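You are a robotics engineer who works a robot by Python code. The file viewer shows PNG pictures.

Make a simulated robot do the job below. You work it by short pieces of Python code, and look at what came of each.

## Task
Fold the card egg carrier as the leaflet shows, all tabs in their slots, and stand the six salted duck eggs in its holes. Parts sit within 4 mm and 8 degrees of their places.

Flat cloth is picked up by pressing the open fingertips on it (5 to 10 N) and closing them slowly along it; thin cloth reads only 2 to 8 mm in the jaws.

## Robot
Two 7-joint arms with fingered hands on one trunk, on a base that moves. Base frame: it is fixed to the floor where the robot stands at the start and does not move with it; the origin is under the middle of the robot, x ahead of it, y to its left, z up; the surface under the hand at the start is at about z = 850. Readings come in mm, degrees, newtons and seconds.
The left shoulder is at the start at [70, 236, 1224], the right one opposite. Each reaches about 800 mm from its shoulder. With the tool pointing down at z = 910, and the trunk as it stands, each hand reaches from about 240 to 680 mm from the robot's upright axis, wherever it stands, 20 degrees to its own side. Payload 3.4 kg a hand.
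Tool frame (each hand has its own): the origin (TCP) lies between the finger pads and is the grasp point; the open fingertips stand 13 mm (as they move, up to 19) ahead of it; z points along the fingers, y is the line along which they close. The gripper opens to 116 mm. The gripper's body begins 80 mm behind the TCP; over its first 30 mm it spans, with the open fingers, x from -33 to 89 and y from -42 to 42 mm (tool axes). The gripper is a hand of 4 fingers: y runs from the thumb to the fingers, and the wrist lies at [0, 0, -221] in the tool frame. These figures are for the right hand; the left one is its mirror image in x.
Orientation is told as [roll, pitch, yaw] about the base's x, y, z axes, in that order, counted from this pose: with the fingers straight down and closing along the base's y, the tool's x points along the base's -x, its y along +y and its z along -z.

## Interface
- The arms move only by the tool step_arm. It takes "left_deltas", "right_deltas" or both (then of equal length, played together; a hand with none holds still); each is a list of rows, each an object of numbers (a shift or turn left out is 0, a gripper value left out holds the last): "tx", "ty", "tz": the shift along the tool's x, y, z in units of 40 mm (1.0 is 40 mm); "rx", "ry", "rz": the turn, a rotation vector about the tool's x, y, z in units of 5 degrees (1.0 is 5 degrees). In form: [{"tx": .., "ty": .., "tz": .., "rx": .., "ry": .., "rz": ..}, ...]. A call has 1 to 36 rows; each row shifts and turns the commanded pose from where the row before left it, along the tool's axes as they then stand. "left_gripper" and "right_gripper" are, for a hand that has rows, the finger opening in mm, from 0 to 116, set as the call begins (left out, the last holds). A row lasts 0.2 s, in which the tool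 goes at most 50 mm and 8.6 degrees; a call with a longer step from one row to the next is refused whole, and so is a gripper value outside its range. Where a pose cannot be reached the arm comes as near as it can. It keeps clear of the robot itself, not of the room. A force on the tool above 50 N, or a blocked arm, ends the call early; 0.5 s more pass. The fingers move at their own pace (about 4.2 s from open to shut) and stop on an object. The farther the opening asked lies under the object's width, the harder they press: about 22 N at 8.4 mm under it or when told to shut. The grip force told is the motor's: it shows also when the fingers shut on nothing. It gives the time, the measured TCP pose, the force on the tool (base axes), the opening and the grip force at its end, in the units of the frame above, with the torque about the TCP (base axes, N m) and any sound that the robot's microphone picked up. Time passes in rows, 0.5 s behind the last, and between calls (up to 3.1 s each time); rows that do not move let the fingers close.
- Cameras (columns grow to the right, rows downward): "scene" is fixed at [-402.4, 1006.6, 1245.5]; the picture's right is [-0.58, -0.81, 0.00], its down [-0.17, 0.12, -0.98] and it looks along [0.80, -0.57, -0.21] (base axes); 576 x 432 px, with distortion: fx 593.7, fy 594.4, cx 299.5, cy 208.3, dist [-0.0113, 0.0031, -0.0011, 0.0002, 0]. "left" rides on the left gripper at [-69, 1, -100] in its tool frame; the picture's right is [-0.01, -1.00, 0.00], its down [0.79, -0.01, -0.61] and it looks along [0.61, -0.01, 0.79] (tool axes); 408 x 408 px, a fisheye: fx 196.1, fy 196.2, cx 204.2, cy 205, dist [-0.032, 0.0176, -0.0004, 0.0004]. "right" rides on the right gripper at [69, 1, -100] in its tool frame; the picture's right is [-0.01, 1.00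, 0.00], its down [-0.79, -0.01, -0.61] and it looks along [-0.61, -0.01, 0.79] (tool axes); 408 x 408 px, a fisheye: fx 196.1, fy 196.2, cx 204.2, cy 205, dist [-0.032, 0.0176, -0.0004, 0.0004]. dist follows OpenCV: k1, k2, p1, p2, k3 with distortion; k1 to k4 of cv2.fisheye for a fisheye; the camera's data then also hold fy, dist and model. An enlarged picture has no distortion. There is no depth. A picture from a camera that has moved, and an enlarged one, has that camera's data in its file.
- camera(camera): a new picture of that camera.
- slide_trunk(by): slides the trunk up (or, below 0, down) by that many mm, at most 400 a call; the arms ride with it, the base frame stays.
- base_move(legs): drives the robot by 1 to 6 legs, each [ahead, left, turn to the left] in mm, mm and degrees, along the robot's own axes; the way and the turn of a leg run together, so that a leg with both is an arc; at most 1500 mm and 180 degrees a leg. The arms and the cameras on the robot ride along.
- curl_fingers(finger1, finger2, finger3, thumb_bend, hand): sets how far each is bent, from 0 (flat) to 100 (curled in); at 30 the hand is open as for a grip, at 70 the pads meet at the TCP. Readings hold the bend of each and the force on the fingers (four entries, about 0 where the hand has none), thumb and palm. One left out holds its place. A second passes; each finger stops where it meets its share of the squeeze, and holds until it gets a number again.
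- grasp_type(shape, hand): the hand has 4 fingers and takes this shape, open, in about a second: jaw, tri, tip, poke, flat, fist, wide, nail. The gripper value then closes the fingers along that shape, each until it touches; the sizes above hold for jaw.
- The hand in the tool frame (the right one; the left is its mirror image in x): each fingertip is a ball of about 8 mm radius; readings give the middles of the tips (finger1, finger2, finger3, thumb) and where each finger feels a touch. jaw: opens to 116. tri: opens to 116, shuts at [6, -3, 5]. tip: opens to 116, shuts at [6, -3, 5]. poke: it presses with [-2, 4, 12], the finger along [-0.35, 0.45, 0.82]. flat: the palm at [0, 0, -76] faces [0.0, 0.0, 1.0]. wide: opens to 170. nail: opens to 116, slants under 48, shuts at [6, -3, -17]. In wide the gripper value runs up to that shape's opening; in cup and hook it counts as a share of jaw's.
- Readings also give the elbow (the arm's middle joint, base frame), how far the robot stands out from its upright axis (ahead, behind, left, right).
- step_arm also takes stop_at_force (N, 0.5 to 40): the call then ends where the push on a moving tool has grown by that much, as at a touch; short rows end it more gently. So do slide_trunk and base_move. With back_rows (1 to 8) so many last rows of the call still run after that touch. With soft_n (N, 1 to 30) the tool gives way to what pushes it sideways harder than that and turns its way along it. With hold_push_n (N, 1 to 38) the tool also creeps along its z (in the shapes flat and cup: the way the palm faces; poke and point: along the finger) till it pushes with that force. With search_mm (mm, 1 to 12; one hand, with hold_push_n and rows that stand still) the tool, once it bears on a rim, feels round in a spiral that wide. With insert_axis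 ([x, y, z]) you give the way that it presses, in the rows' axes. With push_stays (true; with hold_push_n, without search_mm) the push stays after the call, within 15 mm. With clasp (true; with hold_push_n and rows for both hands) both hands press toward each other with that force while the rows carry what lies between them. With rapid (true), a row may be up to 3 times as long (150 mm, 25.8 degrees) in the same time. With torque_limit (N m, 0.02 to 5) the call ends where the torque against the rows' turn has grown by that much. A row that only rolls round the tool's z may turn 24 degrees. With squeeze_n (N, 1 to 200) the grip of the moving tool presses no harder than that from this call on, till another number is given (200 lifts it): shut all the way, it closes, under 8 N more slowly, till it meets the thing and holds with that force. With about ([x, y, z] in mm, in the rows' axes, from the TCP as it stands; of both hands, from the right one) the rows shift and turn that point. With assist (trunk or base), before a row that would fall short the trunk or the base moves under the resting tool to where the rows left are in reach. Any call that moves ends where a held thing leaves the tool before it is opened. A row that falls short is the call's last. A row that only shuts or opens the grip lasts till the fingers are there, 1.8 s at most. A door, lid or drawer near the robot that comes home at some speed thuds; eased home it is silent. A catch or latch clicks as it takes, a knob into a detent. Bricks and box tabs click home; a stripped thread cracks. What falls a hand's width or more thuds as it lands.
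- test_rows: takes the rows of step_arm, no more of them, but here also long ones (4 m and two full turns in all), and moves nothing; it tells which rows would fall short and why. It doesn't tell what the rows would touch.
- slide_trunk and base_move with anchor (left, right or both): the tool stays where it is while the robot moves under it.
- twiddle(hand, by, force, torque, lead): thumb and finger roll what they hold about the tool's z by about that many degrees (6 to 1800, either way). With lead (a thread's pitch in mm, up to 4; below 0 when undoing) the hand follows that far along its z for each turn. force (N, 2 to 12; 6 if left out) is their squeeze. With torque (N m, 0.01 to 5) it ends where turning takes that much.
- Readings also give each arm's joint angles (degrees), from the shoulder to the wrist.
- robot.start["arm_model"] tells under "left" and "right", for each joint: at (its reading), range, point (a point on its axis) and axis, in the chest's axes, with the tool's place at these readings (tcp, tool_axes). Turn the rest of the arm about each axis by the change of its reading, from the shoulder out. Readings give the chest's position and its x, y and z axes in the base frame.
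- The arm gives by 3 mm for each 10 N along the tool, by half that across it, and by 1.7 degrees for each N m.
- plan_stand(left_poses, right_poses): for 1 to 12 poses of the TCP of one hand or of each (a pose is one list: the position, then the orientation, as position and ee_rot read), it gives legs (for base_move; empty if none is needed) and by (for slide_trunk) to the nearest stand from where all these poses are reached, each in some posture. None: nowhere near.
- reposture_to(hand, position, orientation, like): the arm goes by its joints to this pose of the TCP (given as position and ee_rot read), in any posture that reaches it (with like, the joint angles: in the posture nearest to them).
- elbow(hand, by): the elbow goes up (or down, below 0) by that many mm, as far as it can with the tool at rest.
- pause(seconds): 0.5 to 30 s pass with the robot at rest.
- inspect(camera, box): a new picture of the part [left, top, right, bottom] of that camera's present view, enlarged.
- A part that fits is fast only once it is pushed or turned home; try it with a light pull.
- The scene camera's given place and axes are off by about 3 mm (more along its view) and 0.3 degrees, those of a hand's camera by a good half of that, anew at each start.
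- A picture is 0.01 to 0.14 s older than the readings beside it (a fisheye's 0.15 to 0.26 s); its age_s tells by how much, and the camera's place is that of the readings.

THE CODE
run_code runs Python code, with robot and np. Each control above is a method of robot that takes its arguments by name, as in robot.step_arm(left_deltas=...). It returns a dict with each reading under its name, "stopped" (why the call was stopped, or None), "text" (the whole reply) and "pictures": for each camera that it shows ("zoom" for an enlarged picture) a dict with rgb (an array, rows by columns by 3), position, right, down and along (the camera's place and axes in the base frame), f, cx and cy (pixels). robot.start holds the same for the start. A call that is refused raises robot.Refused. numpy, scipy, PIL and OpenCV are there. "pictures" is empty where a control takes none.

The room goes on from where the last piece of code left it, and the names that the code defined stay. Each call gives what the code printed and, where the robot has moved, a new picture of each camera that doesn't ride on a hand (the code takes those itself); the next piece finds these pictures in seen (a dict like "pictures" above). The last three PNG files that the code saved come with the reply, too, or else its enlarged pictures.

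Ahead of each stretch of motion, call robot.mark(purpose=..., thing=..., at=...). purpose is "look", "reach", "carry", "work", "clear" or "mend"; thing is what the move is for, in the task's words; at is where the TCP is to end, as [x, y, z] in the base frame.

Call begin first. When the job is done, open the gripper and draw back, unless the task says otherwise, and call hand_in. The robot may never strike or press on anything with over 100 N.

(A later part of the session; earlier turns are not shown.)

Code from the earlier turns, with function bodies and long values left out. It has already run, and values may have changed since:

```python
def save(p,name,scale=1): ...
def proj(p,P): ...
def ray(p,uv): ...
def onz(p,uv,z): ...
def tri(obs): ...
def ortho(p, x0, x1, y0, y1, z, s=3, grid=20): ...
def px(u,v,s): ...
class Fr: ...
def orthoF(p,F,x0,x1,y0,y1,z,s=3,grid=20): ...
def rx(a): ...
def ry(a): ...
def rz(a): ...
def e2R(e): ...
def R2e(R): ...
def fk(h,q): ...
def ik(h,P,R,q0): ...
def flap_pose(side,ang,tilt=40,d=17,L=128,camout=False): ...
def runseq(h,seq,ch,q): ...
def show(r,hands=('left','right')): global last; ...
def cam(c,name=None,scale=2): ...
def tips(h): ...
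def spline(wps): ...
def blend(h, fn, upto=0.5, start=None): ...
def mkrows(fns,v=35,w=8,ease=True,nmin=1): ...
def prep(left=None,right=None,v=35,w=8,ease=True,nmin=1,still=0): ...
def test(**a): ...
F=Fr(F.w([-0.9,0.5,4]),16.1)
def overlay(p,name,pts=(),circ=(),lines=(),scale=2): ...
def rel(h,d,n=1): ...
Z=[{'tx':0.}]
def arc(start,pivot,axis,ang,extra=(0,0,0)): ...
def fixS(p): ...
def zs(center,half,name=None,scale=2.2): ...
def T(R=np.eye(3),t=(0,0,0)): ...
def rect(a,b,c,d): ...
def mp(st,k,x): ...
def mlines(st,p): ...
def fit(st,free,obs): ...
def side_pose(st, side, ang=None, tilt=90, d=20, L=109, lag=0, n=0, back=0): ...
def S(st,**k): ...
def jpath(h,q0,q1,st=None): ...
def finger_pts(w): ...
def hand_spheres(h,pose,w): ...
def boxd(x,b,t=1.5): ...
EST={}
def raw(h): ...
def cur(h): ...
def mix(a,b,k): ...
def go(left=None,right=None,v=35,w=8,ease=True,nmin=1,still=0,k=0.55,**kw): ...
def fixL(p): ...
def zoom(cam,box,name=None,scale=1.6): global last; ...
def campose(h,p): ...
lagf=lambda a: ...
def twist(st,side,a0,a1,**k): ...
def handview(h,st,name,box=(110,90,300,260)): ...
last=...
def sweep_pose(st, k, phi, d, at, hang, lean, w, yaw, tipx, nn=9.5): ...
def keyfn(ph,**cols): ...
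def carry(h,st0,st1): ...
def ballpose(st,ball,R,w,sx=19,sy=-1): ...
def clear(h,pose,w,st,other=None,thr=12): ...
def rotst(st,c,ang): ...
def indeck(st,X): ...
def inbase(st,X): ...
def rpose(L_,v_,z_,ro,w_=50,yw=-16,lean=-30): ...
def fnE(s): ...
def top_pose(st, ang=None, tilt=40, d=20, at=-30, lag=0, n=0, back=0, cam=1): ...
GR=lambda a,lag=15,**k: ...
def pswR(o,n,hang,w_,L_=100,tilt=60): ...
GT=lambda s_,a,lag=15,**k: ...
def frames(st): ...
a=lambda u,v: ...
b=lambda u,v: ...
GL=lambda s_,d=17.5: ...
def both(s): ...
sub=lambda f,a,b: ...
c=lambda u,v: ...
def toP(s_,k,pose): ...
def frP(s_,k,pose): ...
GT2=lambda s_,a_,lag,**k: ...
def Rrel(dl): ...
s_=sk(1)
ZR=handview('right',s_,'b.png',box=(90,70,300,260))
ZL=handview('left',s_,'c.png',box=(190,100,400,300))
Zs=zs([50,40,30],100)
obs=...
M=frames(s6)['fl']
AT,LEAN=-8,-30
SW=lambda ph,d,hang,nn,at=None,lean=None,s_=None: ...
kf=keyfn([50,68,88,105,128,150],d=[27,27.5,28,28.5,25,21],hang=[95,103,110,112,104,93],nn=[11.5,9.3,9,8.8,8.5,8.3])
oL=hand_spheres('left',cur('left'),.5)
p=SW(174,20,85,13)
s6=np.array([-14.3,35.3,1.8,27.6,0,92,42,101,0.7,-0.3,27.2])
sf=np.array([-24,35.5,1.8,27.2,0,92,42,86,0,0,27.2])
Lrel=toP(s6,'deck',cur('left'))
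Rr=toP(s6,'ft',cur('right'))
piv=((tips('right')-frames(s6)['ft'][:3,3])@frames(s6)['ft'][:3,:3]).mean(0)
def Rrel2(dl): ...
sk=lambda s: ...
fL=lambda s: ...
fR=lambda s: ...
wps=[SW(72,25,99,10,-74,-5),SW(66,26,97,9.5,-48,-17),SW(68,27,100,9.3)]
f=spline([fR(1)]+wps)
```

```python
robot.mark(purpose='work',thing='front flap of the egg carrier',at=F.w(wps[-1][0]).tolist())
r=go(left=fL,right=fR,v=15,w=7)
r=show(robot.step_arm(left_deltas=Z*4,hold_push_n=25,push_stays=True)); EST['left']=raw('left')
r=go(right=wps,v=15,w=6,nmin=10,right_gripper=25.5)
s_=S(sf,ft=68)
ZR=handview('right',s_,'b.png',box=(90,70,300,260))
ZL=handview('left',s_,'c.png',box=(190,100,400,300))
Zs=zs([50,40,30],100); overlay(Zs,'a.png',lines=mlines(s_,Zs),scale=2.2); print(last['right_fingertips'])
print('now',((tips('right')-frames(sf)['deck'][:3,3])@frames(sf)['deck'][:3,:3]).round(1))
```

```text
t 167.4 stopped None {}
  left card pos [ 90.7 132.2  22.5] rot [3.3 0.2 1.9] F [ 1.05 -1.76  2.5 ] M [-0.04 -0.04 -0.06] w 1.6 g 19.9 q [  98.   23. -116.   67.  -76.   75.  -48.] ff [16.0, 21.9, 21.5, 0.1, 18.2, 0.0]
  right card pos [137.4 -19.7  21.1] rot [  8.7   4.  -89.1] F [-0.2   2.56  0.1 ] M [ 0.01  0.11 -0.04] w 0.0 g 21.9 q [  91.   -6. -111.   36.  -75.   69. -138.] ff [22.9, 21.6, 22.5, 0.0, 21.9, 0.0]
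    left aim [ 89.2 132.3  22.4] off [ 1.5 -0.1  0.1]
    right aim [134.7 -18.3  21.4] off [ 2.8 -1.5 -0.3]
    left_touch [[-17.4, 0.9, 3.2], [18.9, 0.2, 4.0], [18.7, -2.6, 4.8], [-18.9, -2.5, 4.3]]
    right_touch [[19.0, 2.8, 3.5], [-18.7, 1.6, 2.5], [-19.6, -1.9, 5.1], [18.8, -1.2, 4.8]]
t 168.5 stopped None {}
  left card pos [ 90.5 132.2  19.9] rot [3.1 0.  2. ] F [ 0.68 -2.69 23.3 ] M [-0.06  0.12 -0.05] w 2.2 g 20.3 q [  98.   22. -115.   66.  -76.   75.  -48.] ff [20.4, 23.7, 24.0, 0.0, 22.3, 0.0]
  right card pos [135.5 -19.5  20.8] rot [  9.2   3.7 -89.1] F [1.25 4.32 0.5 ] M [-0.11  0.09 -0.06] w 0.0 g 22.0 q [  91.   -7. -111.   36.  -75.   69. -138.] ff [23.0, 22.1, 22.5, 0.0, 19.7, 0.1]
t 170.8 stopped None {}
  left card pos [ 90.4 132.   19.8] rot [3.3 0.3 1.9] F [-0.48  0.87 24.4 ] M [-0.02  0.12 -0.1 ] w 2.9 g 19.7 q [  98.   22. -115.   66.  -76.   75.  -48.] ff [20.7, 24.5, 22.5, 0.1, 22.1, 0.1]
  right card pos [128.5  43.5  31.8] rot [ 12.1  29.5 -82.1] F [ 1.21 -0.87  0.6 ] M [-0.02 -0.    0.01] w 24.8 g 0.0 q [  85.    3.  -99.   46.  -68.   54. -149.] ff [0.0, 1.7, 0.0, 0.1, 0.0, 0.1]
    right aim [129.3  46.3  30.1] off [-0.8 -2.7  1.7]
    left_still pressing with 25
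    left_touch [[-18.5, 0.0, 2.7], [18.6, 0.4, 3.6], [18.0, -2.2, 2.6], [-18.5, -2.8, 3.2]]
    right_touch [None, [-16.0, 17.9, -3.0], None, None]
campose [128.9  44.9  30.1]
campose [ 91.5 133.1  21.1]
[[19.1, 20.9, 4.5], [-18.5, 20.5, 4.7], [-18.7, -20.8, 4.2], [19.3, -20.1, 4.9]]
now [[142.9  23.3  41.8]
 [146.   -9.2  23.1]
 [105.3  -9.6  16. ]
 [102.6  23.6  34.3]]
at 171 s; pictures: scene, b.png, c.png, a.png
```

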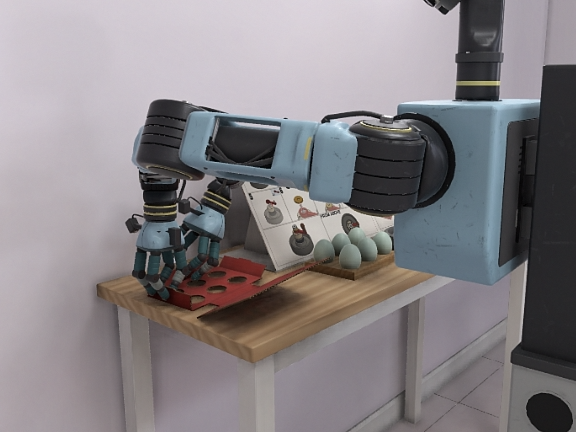

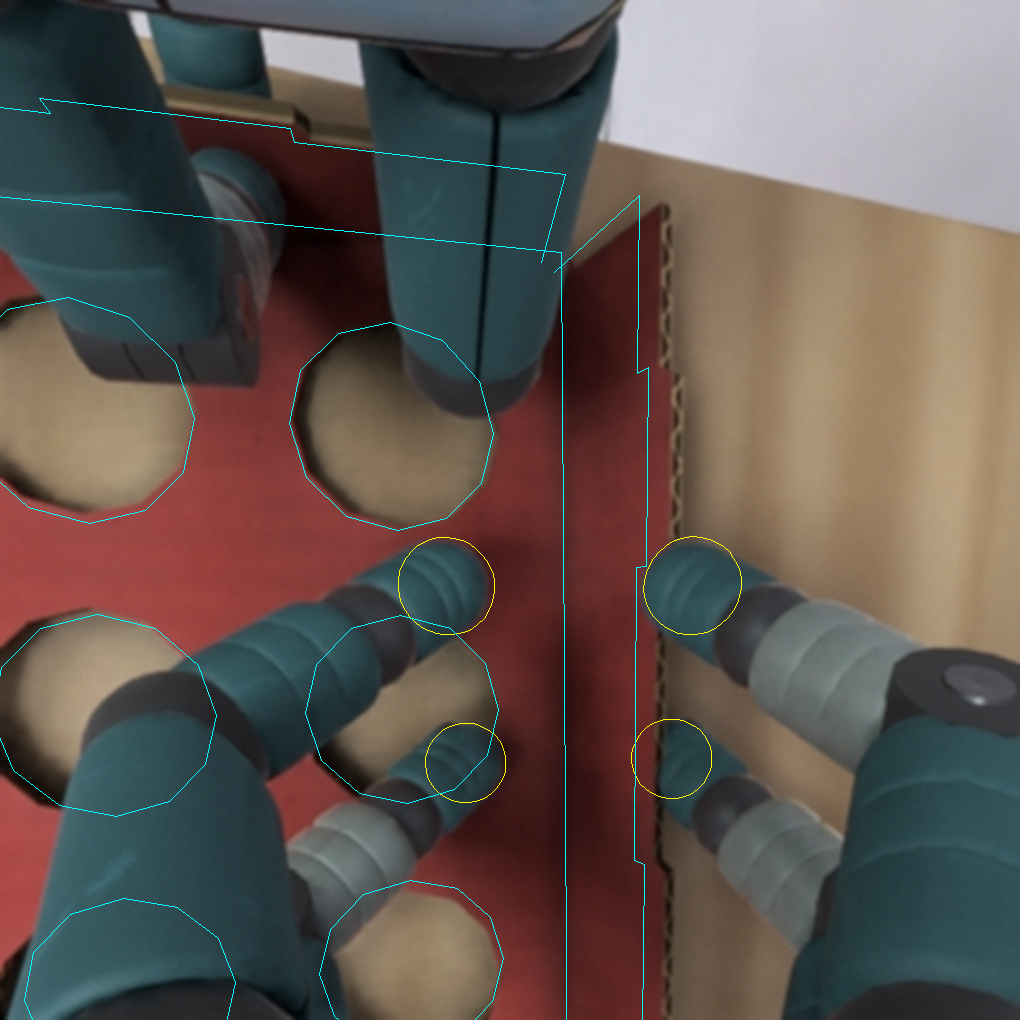

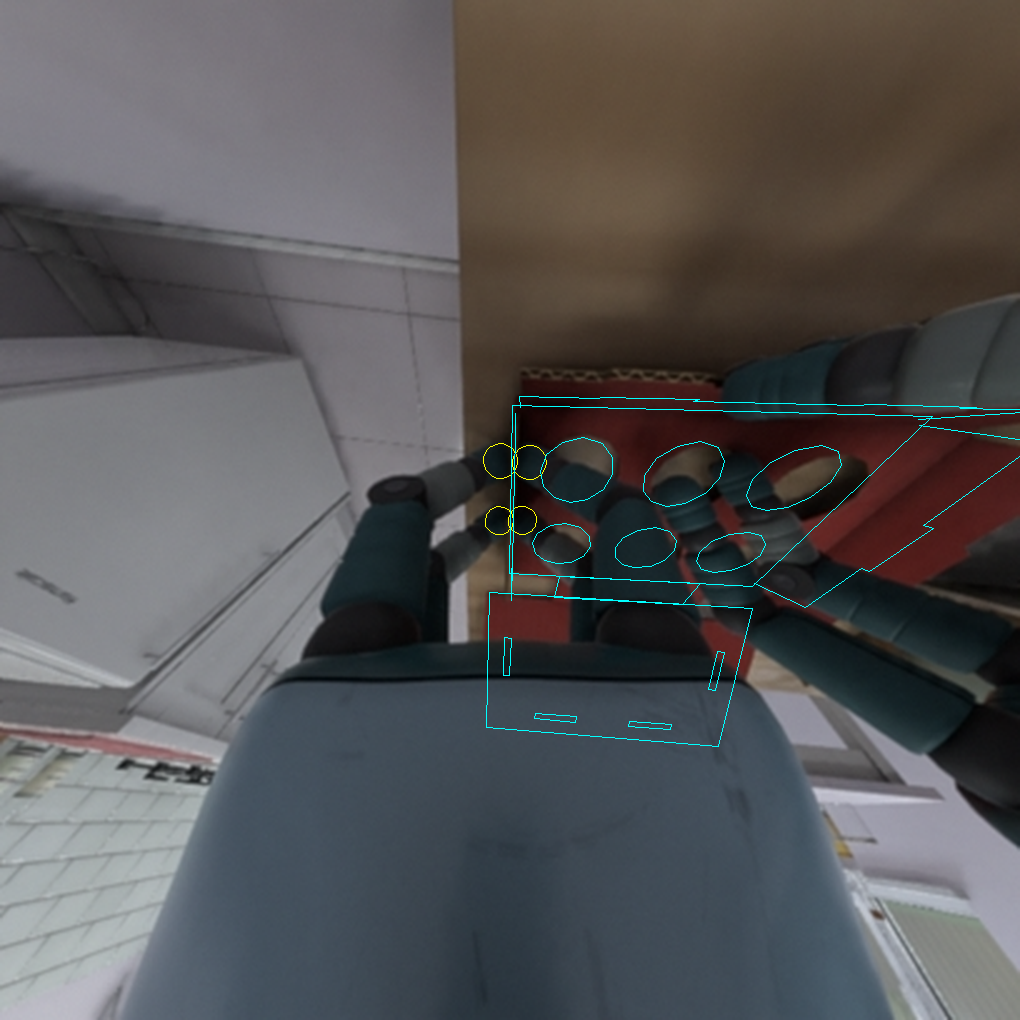

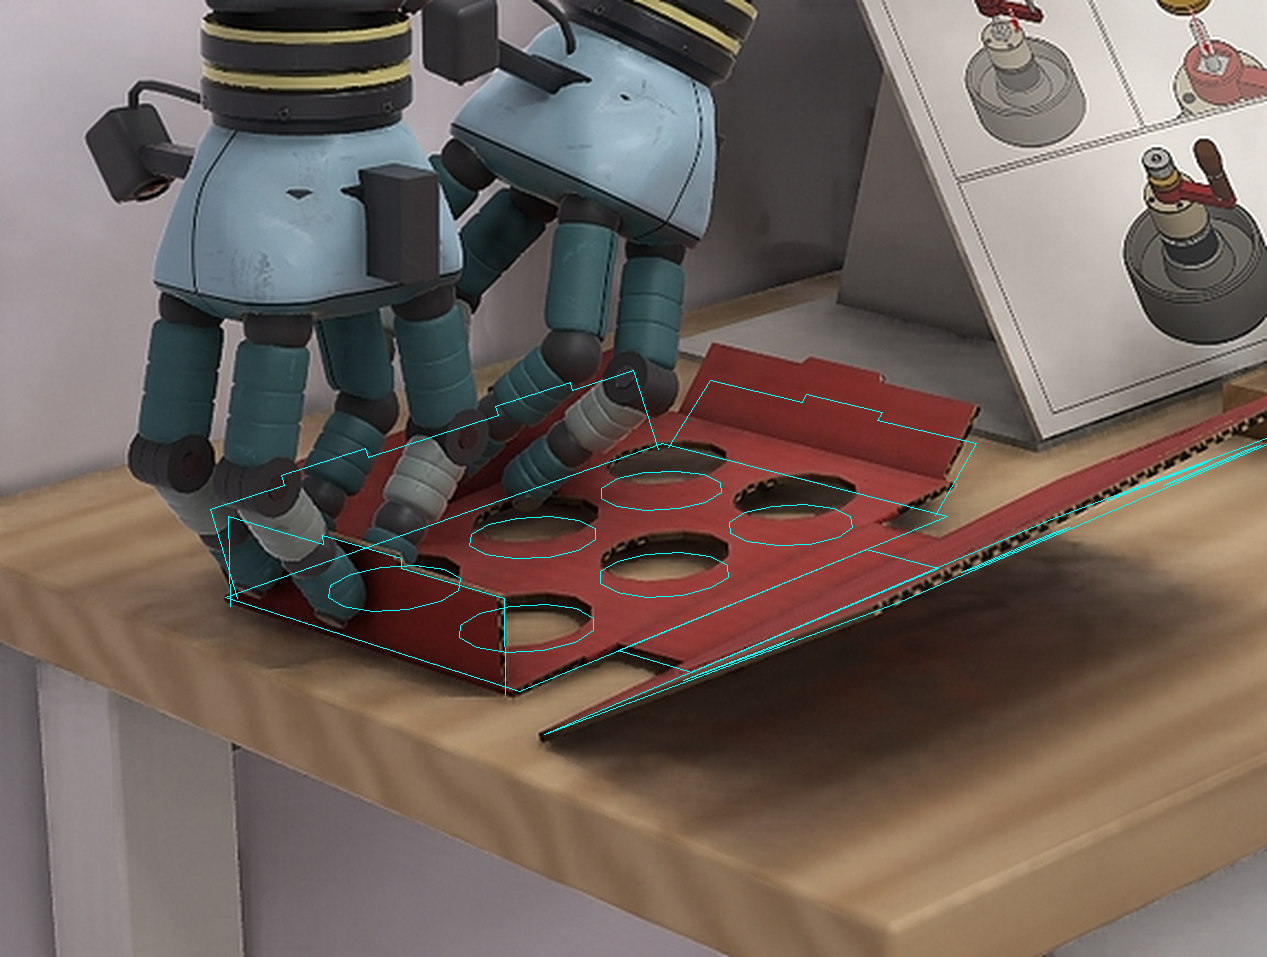

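```python
def BP(L,z,hang,at=None,lean=None,s_=None,w=25.5):
    s_=sf if s_ is None else s_; R=SW(90,28,hang,9,at,lean,s_)[1]
    return mp(s_,'deck',(L,AT if at is None else at,z))-R@np.array([-19,w/2+8,5.]),R
AT=-9
wps=[BP(153,23,97),BP(157,25,95)]
r=test(right=wps,v=10,w=5); assert 'every row' in r['text']
r=go(right=wps,v=10,w=5,nmin=3)
s_=S(sf,ft=50)
ZR=handview('right',s_,'b.png',box=(90,70,300,260))
ZL=handview('left',s_,'c.png',box=(190,100,400,300))
Zs=zs([50,40,30],100); overlay(Zs,'a.png',lines=mlines(s_,Zs),scale=2.2); print(last['right_fingertips'])
print('now',((tips('right')-frames(sf)['deck'][:3,3])@frames(sf)['deck'][:3,:3]).round(1))
```

```text
[3] every row is in reach
right fingertips at the last pose, as now bent (base frame): [[699.0, 559.0, 896.0], [710.0, 529.0, 876.0], [671.0, 516.0, 873.0], [659.0, 547.0, 891.0]]
t 172.2 stopped None {}
  left card pos [ 90.4 132.   19.8] rot [3.3 0.3 1.9] F [-0.23  0.28 22.9 ] M [-0.03  0.11 -0.06] w 2.9 g 20.0 q [  98.   22. -115.   66.  -76.   75.  -48.] ff [20.4, 24.3, 22.8, 0.0, 22.2, 0.0]
  right card pos [139.8  46.1  35.7] rot [  5.9  29.9 -85.4] F [-0.69  0.51 -0.2 ] M [ 0.    0.   -0.03] w 25.5 g 0.0 q [  82.  -14.  -85.   13.  -72.   68. -162.] ff [0.1, 0.0, 0.0, 0.0, 0.0, 0.0]
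    right aim [140.6  45.6  35.5] off [-0.8  0.5  0.2]
    left_still pressing with 25
    left_touch [[-18.2, 0.0, 3.4], [18.3, 0.4, 4.2], [18.2, -1.3, 4.4], [-19.3, -3.5, 2.6]]
campose [139.7  48.4  35.2]
campose [ 91.4 133.2  21.2]
[[19.1, 20.9, 4.5], [-19.5, 19.9, 3.6], [-18.7, -20.8, 4.2], [19.3, -20.1, 4.9]]
now [[155.   24.   44.6]
 [155.6  -9.9  26. ]
 [115.1  -8.8  22.3]
 [114.2  24.4  40.7]]
at 172 s; pictures: scene, b.png, c.png, a.png
```

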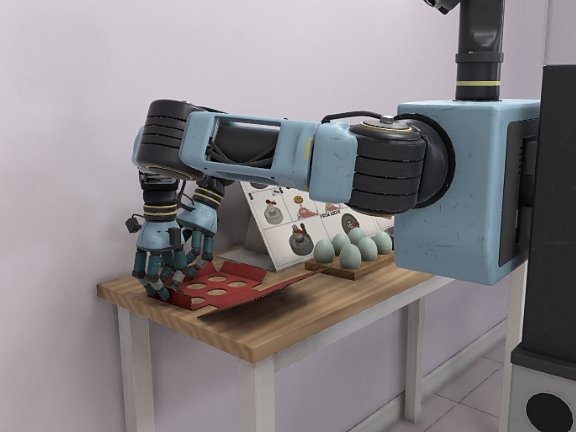

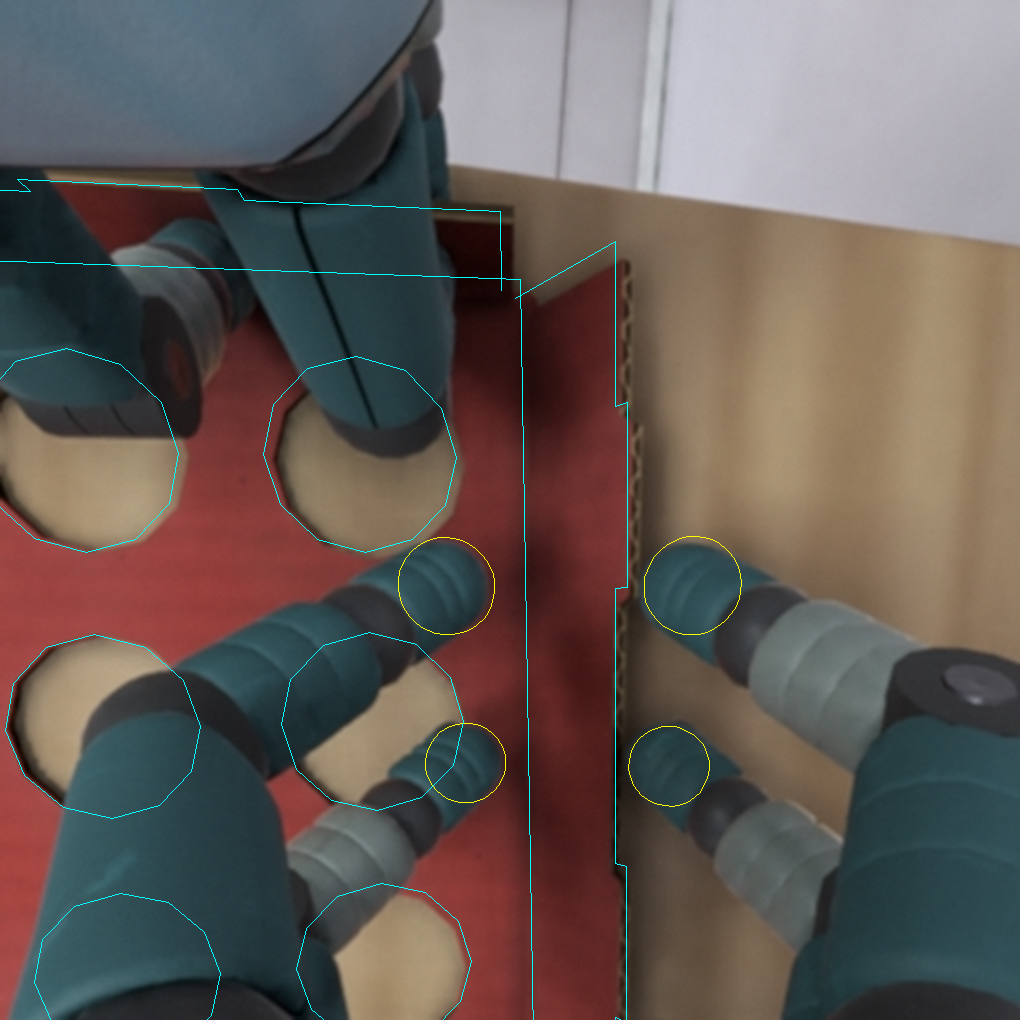

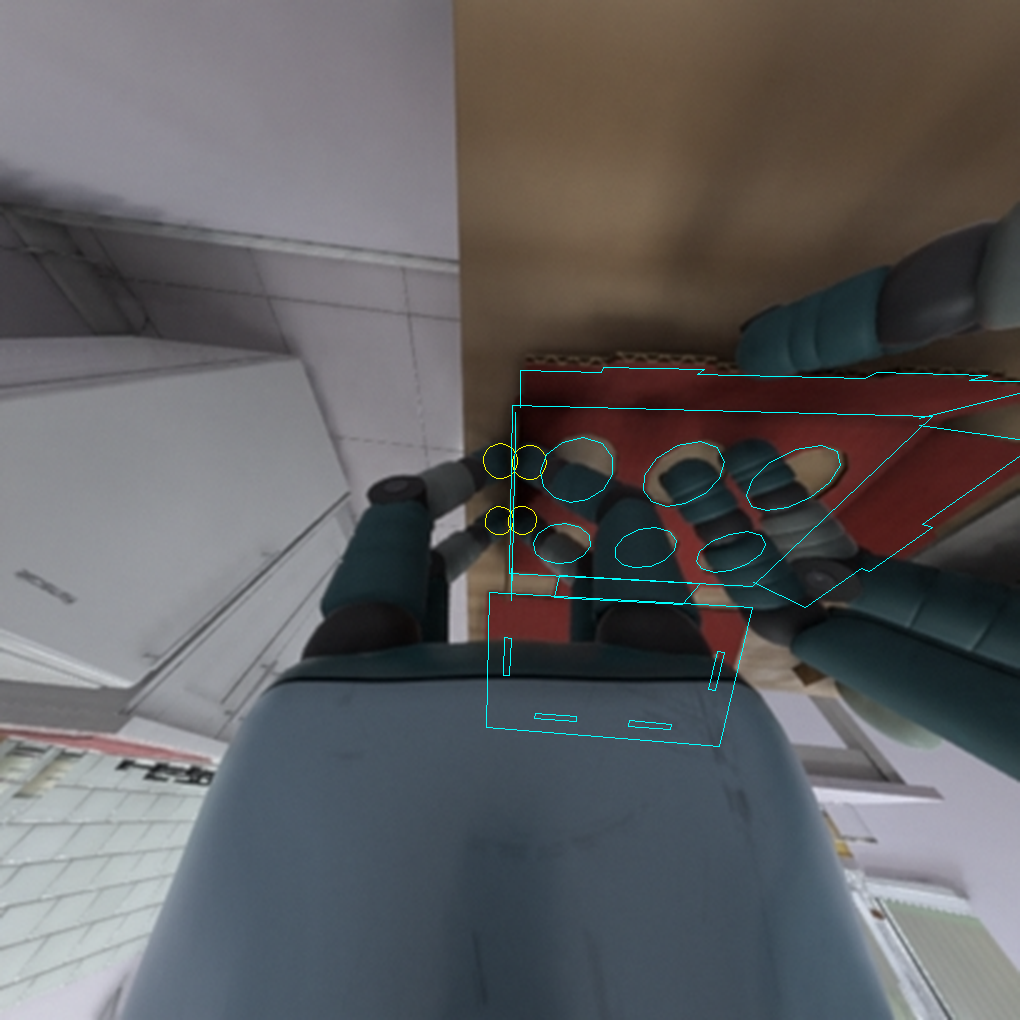

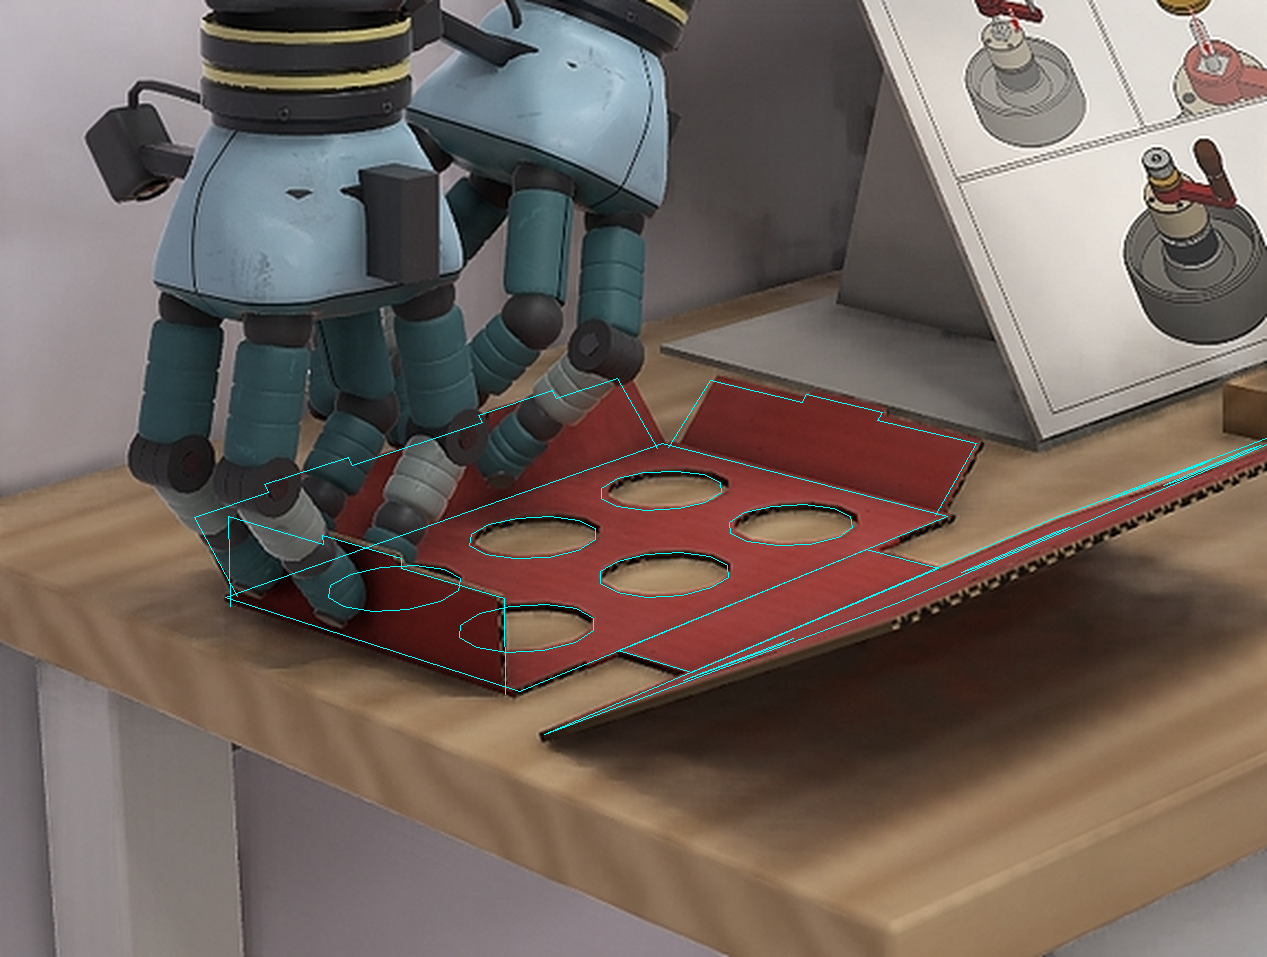

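```python
wps=[BP(156.3,18.8,96),BP(147.3,23.8,103),BP(136,27,110),BP(126,27.3,112),BP(120,24.8,108)]
r=test(right=wps,v=5,w=5); assert 'every row' in r['text']
robot.mark(purpose='work',thing='front flap of the egg carrier',at=F.w(BP(108,13,85)[0]).tolist())
r=go(right=wps,v=5,w=5)
s_=S(sf,ft=118)
ZR=handview('right',s_,'b.png',box=(90,70,300,260))
ZL=handview('left',s_,'c.png',box=(190,100,400,300))
Zs=zs([50,40,30],100); overlay(Zs,'a.png',lines=mlines(s_,Zs),scale=2.2); print(last['right_fingertips'])
print('now',((tips('right')-frames(sf)['deck'][:3,3])@frames(sf)['deck'][:3,:3]).round(1))
```

```text
[11] every row is in reach
right fingertips at the last pose, as now bent (base frame): [[660.0, 546.0, 894.0], [676.0, 517.0, 876.0], [638.0, 504.0, 863.0], [622.0, 534.0, 880.0]]
t 174.8 stopped None {}
  left card pos [ 90.3 131.9  19.8] rot [3.3 0.2 1.9] F [ 1.14 -0.02 25.7 ] M [-0.04  0.17 -0.08] w 3.1 g 20.4 q [  98.   22. -115.   66.  -76.   75.  -48.] ff [20.8, 24.6, 23.3, 0.0, 23.0, 0.0]
  right card pos [101.4  44.4  31.3] rot [ 21.5  28.4 -77.7] F [6.2  0.92 3.5 ] M [-0.06 -0.17  0.07] w 25.1 g 0.1 q [  82.   14.  -95.   70.  -91.   46. -131.] ff [0.0, 7.0, 0.0, 0.0, 0.1, 0.1]
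    right aim [101.5  44.4  30. ] off [-0.1 -0.   1.3]
    left_still pressing with 25
    left_touch [[-18.2, -0.5, 3.3], [19.1, 1.1, 4.6], [17.1, -2.1, 3.2], [-19.0, -3.1, 2.8]]
    right_touch [None, [-18.5, 16.1, 6.0], None, None]
campose [100.2  46.8  30.4]
campose [ 91.4 133.1  21.1]
[[19.1, 20.9, 4.5], [-19.1, 22.6, 5.2], [-18.7, -20.8, 4.2], [19.3, -20.1, 4.9]]
now [[114.   23.7  44.2]
 [121.8  -9.   26. ]
 [ 80.3  -9.1  13.3]
 [ 75.2  24.1  31. ]]
at 175 s; pictures: scene, b.png, c.png, a.png
```

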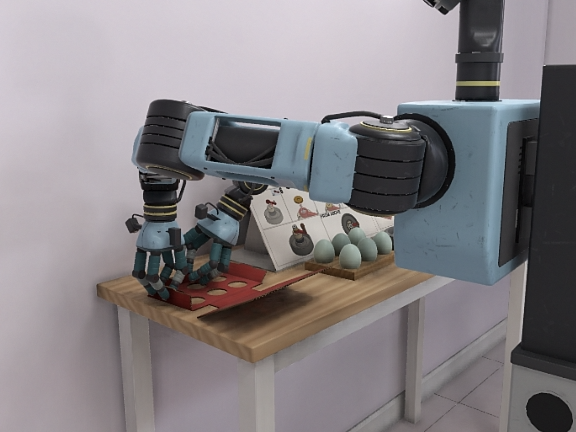

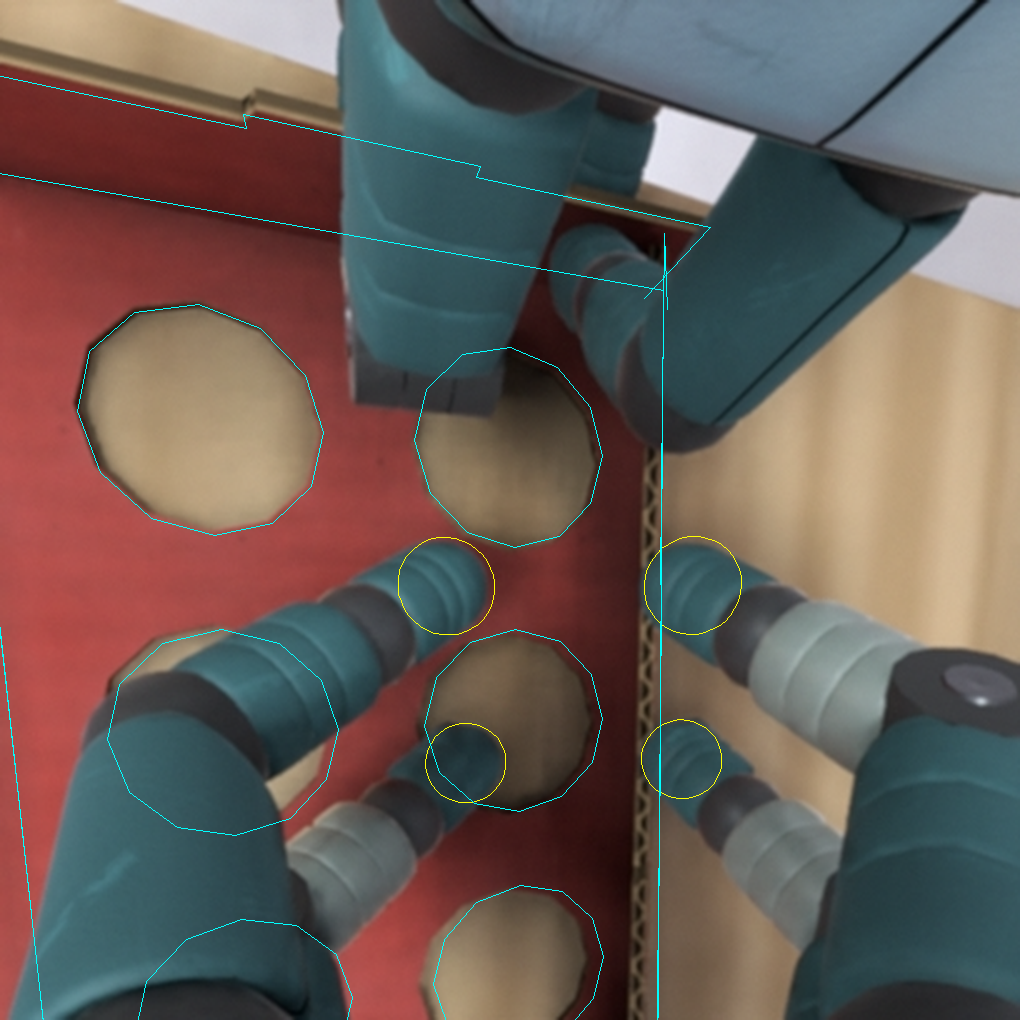

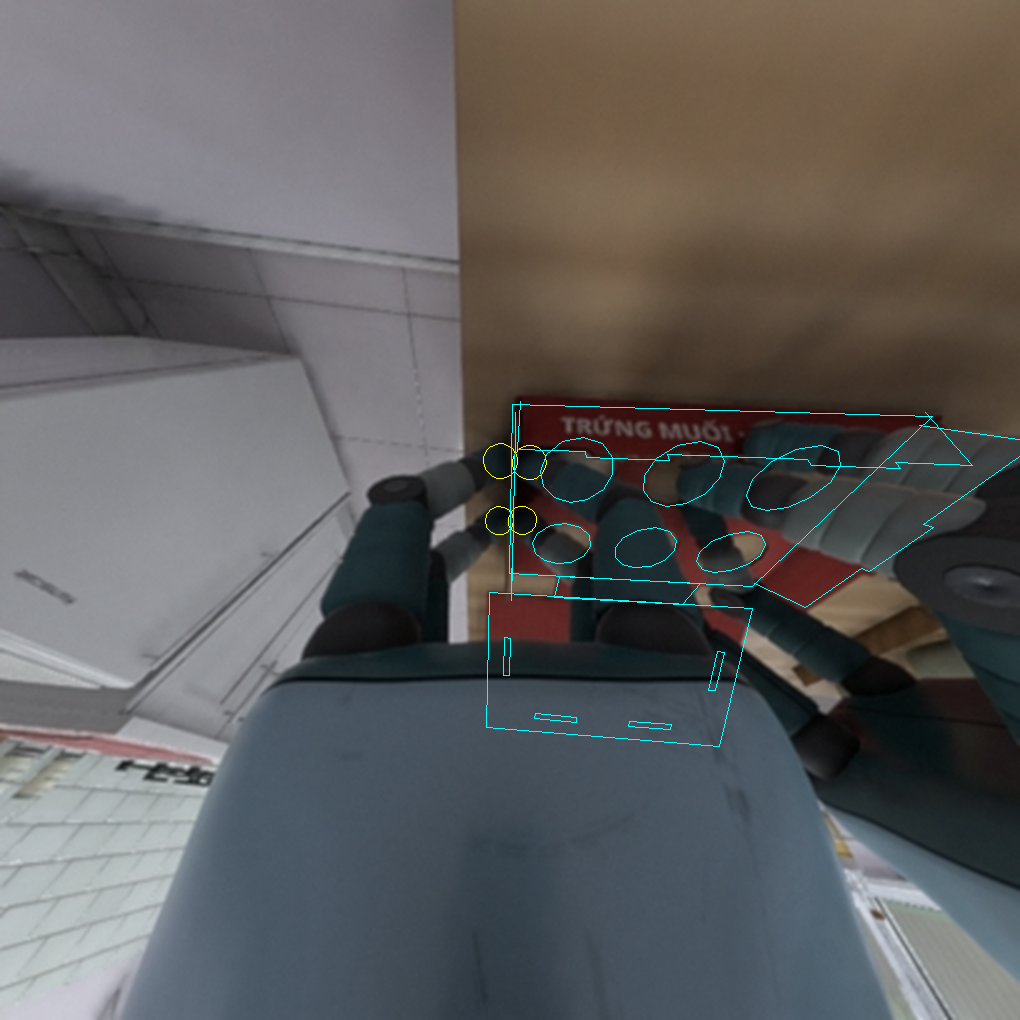

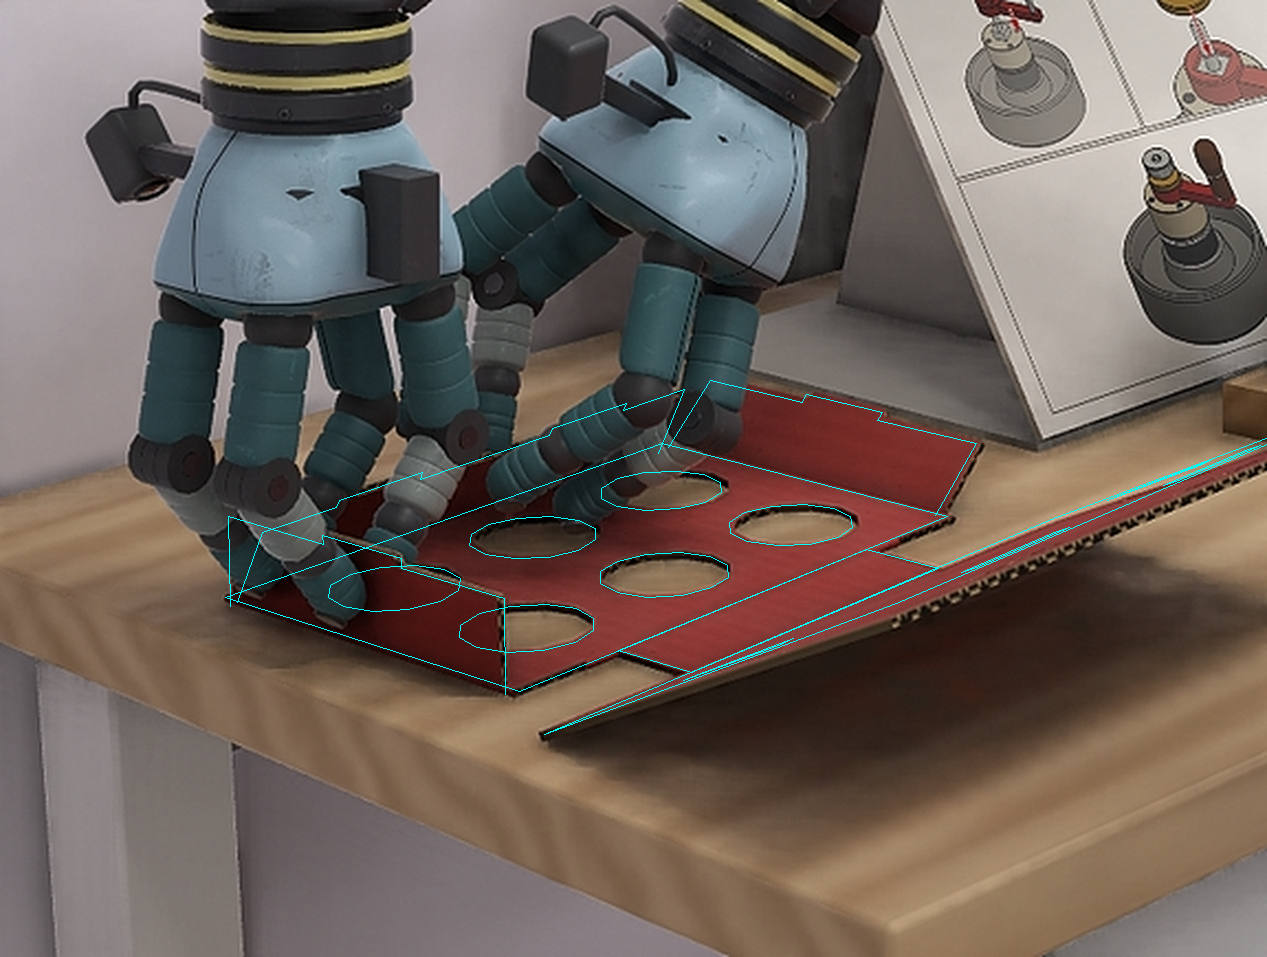

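```python
robot.mark(purpose='mend',thing='left flap of the egg carrier',at=F.w(cur('left')[0]+[-16,-.5,2]).tolist())
r=go(right=[BP(137,27.5,107),BP(153.5,22.5,98)],v=10,w=6)
rows=rel('left',(0,0,9.5),2)+Z+rel('left',(-4,-.1,0),1)+rel('left',(-8,-.3,0),1)+rel('left',(-4,-.1,0),1)
r=show(robot.step_arm(left_deltas=rows,left_gripper=13)); EST['left']=raw('left')
s_=S(sf,ft=60)
ZR=handview('right',s_,'b.png',box=(90,70,300,260))
Zs=zs([50,40,30],100); overlay(Zs,'a.png',lines=mlines(s_,Zs),scale=2.2)
for h in ('left','right'): print(h,((tips(h)-frames(sf)['deck'][:3,3])@frames(sf)['deck'][:3,:3]).round(1))
```

```text
t 177.5 stopped None {}
  left card pos [ 90.3 132.   19.7] rot [3.2 0.2 1.9] F [ 1.95 -1.19 25.3 ] M [-0.05  0.11 -0.09] w 3.1 g 20.0 q [  98.   22. -115.   66.  -76.   75.  -48.] ff [20.8, 24.3, 23.3, 0.1, 22.4, 0.0]
  right card pos [135.9  49.5  29.4] rot [  8.9  29.8 -83.5] F [-0.03 -0.82 -0.4 ] M [-0.01 -0.04 -0.01] w 25.0 g 0.2 q [  80.   -5.  -86.   31.  -76.   62. -155.] ff [0.1, 0.1, 0.0, 0.1, 0.1, 0.0]
    right aim [136.5  45.5  31.8] off [-0.6  4.  -2.4]
    left_still pressing with 25
    left_touch [[-18.6, -0.1, 3.7], [18.0, 0.6, 4.2], [17.8, -2.7, 4.1], [-19.1, -3.1, 3.0]]
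t 179.8 stopped None {}
  left card pos [ 72.3 131.5  17.6] rot [3.1 0.4 1.9] F [ 0.09 -0.76  0.2 ] M [ 0.01 -0.    0.01] w 13.2 g 0.0 q [  99.   26. -116.   73.  -77.   74.  -44.] ff [0.0, 0.1, 0.0, 0.0, 0.0, 0.0]
  right card pos [138.2  49.1  29.1] rot [  8.8  29.7 -83.6] F [ 0.4  0.3 -0.2] M [-0.04  0.    0.01] w 25.0 g 0.0 q [  80.   -4.  -86.   32.  -76.   62. -154.] ff [0.0, 0.0, 0.1, 0.1, 0.0, 0.1]
campose [137.8  50.   28.6]
left [[ 88.5 107.9  15.2]
 [ 50.9 106.6  15.5]
 [ 51.4  78.9  13.4]
 [ 87.8  79.3  13.9]]
right [[150.6  26.   40.5]
 [152.4  -7.   22.1]
 [112.   -6.9  16.3]
 [110.1  26.3  34.6]]
at 180 s; pictures: scene, b.png, a.png
```

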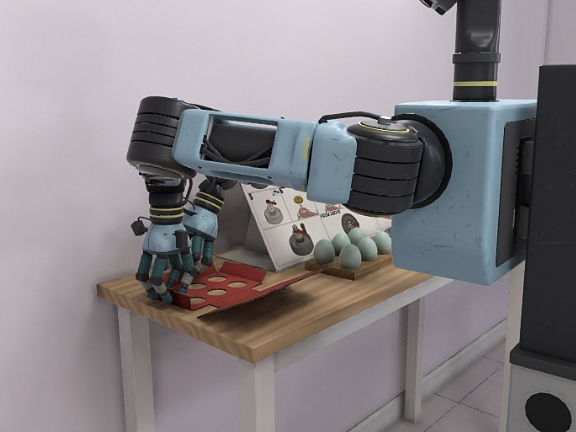

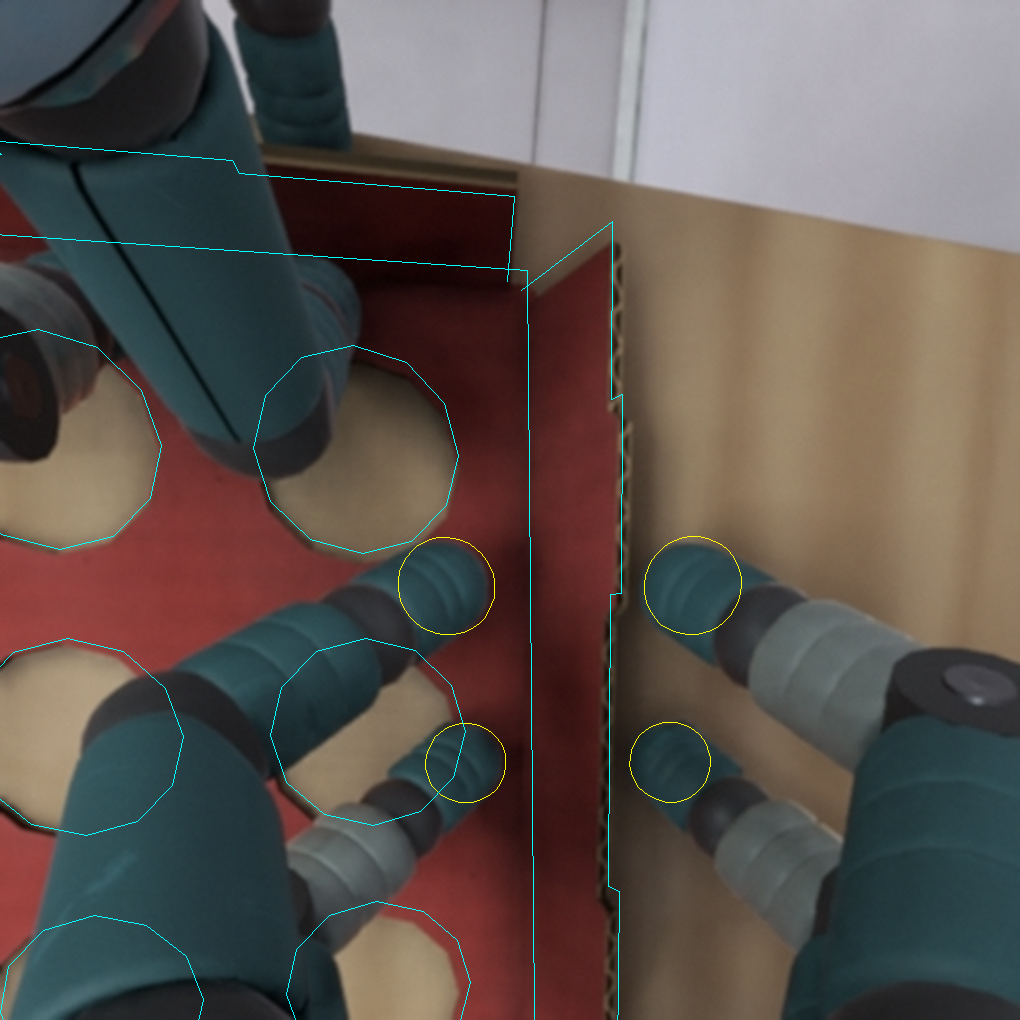

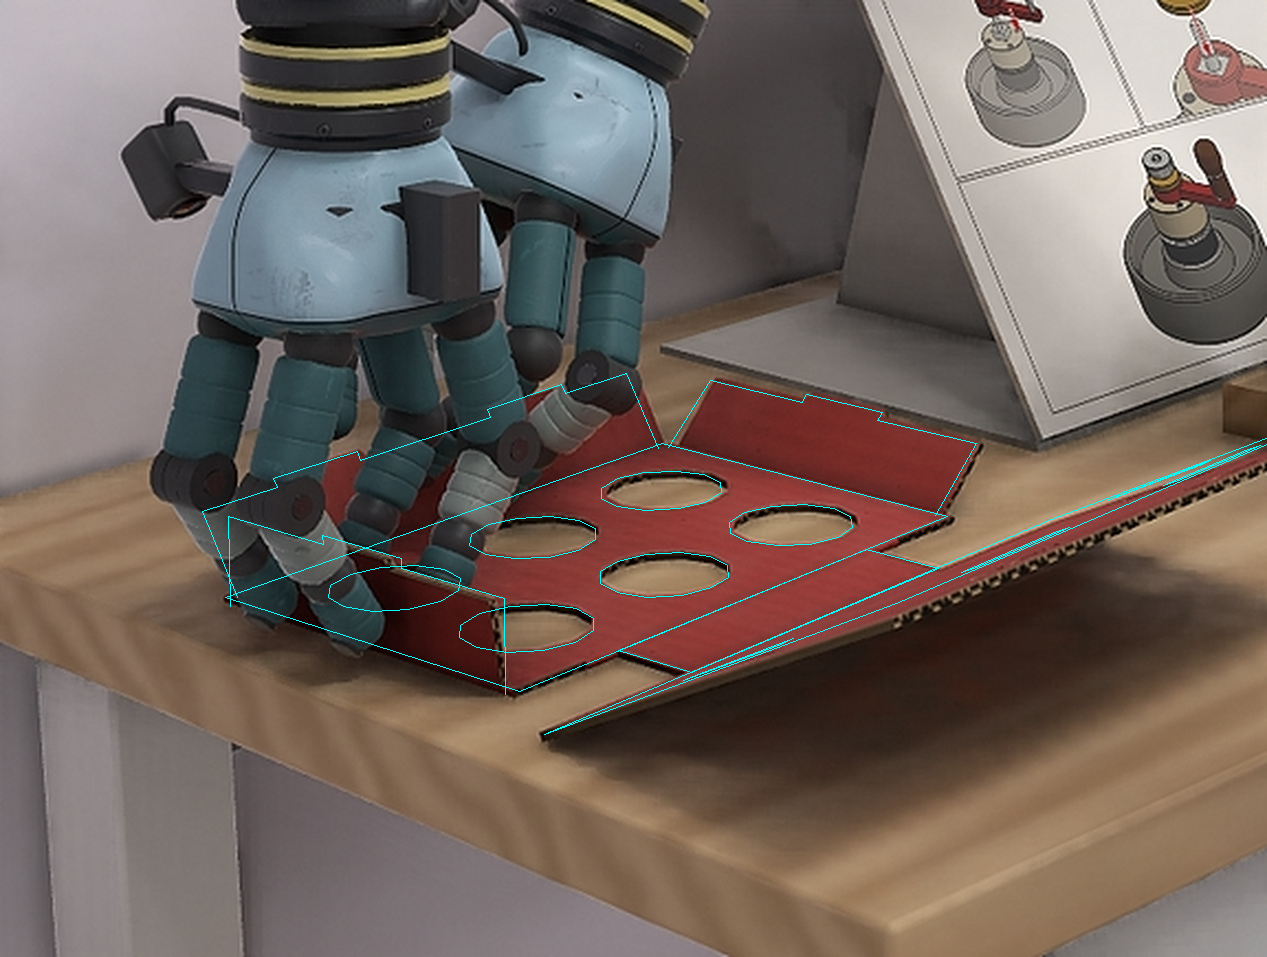

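```python
r=show(robot.step_arm(left_deltas=rel('left',(1,1.3,4),2)+Z*3,left_gripper=0,squeeze_n=20)); EST['left']=raw('left')
r=show(robot.step_arm(left_deltas=Z*4,hold_push_n=25,push_stays=True)); EST['left']=raw('left')
assert r['left_grip_force']>12
wps=[BP(151,22.5,99),BP(136,27,110),BP(126,27.3,112),BP(120,24.8,108),BP(114,20.5,99),BP(111.5,17,93)]
r=test(right=wps,v=6,w=5); assert 'every row' in r['text']
robot.mark(purpose='work',thing='front flap of the egg carrier',at=F.w(BP(110,13,85)[0]).tolist())
r=go(right=wps,v=6,w=5)
s_=S(sf,ft=152)
ZR=handview('right',s_,'b.png',box=(90,70,300,260))
ZL=handview('left',s_,'c.png',box=(190,100,400,300))
Zs=zs([50,40,30],100); overlay(Zs,'a.png',lines=mlines(s_,Zs),scale=2.2); print(last['right_fingertips'])
for h in ('left','right'): print(h,((tips(h)-frames(sf)['deck'][:3,3])@frames(sf)['deck'][:3,:3]).round(1))
```

```text
t 181.1 stopped None {}
  left card pos [ 74.  131.9  20.9] rot [3.2 0.5 2. ] F [-1.1  -0.93 -0.8 ] M [-0.01  0.07 -0.01] w 1.4 g 20.0 q [ 100.   25. -116.   73.  -77.   75.  -45.] ff [17.8, 18.9, 19.2, 0.1, 17.9, 0.1]
  right card pos [138.3  49.2  29.1] rot [  8.8  29.7 -83.6] F [ 0.55 -0.26  0.6 ] M [ 0.    0.   -0.02] w 25.0 g 0.1 q [  80.   -4.  -86.   32.  -76.   62. -154.] ff [0.0, 0.0, 0.6, 0.0, 0.1, 0.0]
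t 182.1 stopped None {}
  left card pos [ 74.8 133.8  16.4] rot [3.3 0.1 2.1] F [ 1.76  0.32 22.8 ] M [-0.    0.1   0.05] w 3.1 g 20.4 q [  98.   25. -116.   72.  -77.   74.  -45.] ff [21.2, 22.2, 23.5, 0.0, 19.7, 0.0]
  right card pos [135.7  49.9  29.8] rot [  8.9  29.8 -83.5] F [-0.26  0.18  0.5 ] M [-0.02 -0.   -0.04] w 25.0 g 0.2 q [  80.   -5.  -86.   31.  -76.   62. -155.] ff [0.0, 0.1, 0.0, 0.0, 0.0, 0.0]
[11] every row is in reach
right fingertips at the last pose, as now bent (base frame): [[657.0, 544.0, 887.0], [667.0, 512.0, 868.0], [628.0, 500.0, 866.0], [617.0, 531.0, 884.0]]
t 184.8 stopped None {}
  left card pos [ 74.3 133.6  16.2] rot [3.1 0.2 1.7] F [ 0.22  0.77 24.8 ] M [ 0.    0.11 -0.15] w 4.0 g 19.8 q [  99.   25. -116.   72.  -78.   74.  -45.] ff [19.8, 23.1, 21.3, 0.0, 21.9, 0.0]
  right card pos [97.5 44.  31. ] rot [  4.4  29.8 -86. ] F [ 7.55 -0.51  5.4 ] M [-0.06 -0.27  0.04] w 25.5 g 0.1 q [  81.    6.  -89.   52.  -77.   62. -142.] ff [0.0, 8.7, 0.0, 0.0, 0.1, 0.1]
    right aim [95.5 44.2 28.2] off [ 2.  -0.2  2.8]
    left_still pressing with 25
    left_touch [[-17.9, 1.1, 2.6], [18.9, 3.3, 2.8], [19.1, -0.3, 2.9], [-18.5, -2.2, 3.5]]
    right_touch [None, [-21.7, 20.8, 10.3], None, None]
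campose [97.5 44.  29.5]
campose [ 74.6 132.8  18.2]
[[19.1, 20.9, 4.5], [-18.7, 21.9, 5.0], [-18.7, -20.8, 4.2], [19.3, -20.1, 4.9]]
left [[ 91.  102.   15. ]
 [ 52.8 101.6  14.2]
 [ 53.2  90.2  15.1]
 [ 90.   88.1  15. ]]
right [[111.7  23.6  38.1]
 [113.8  -8.9  18.9]
 [ 71.2  -9.3  17.1]
 [ 70.8  24.   35.4]]
at 185 s; pictures: scene, b.png, c.png, a.png
```

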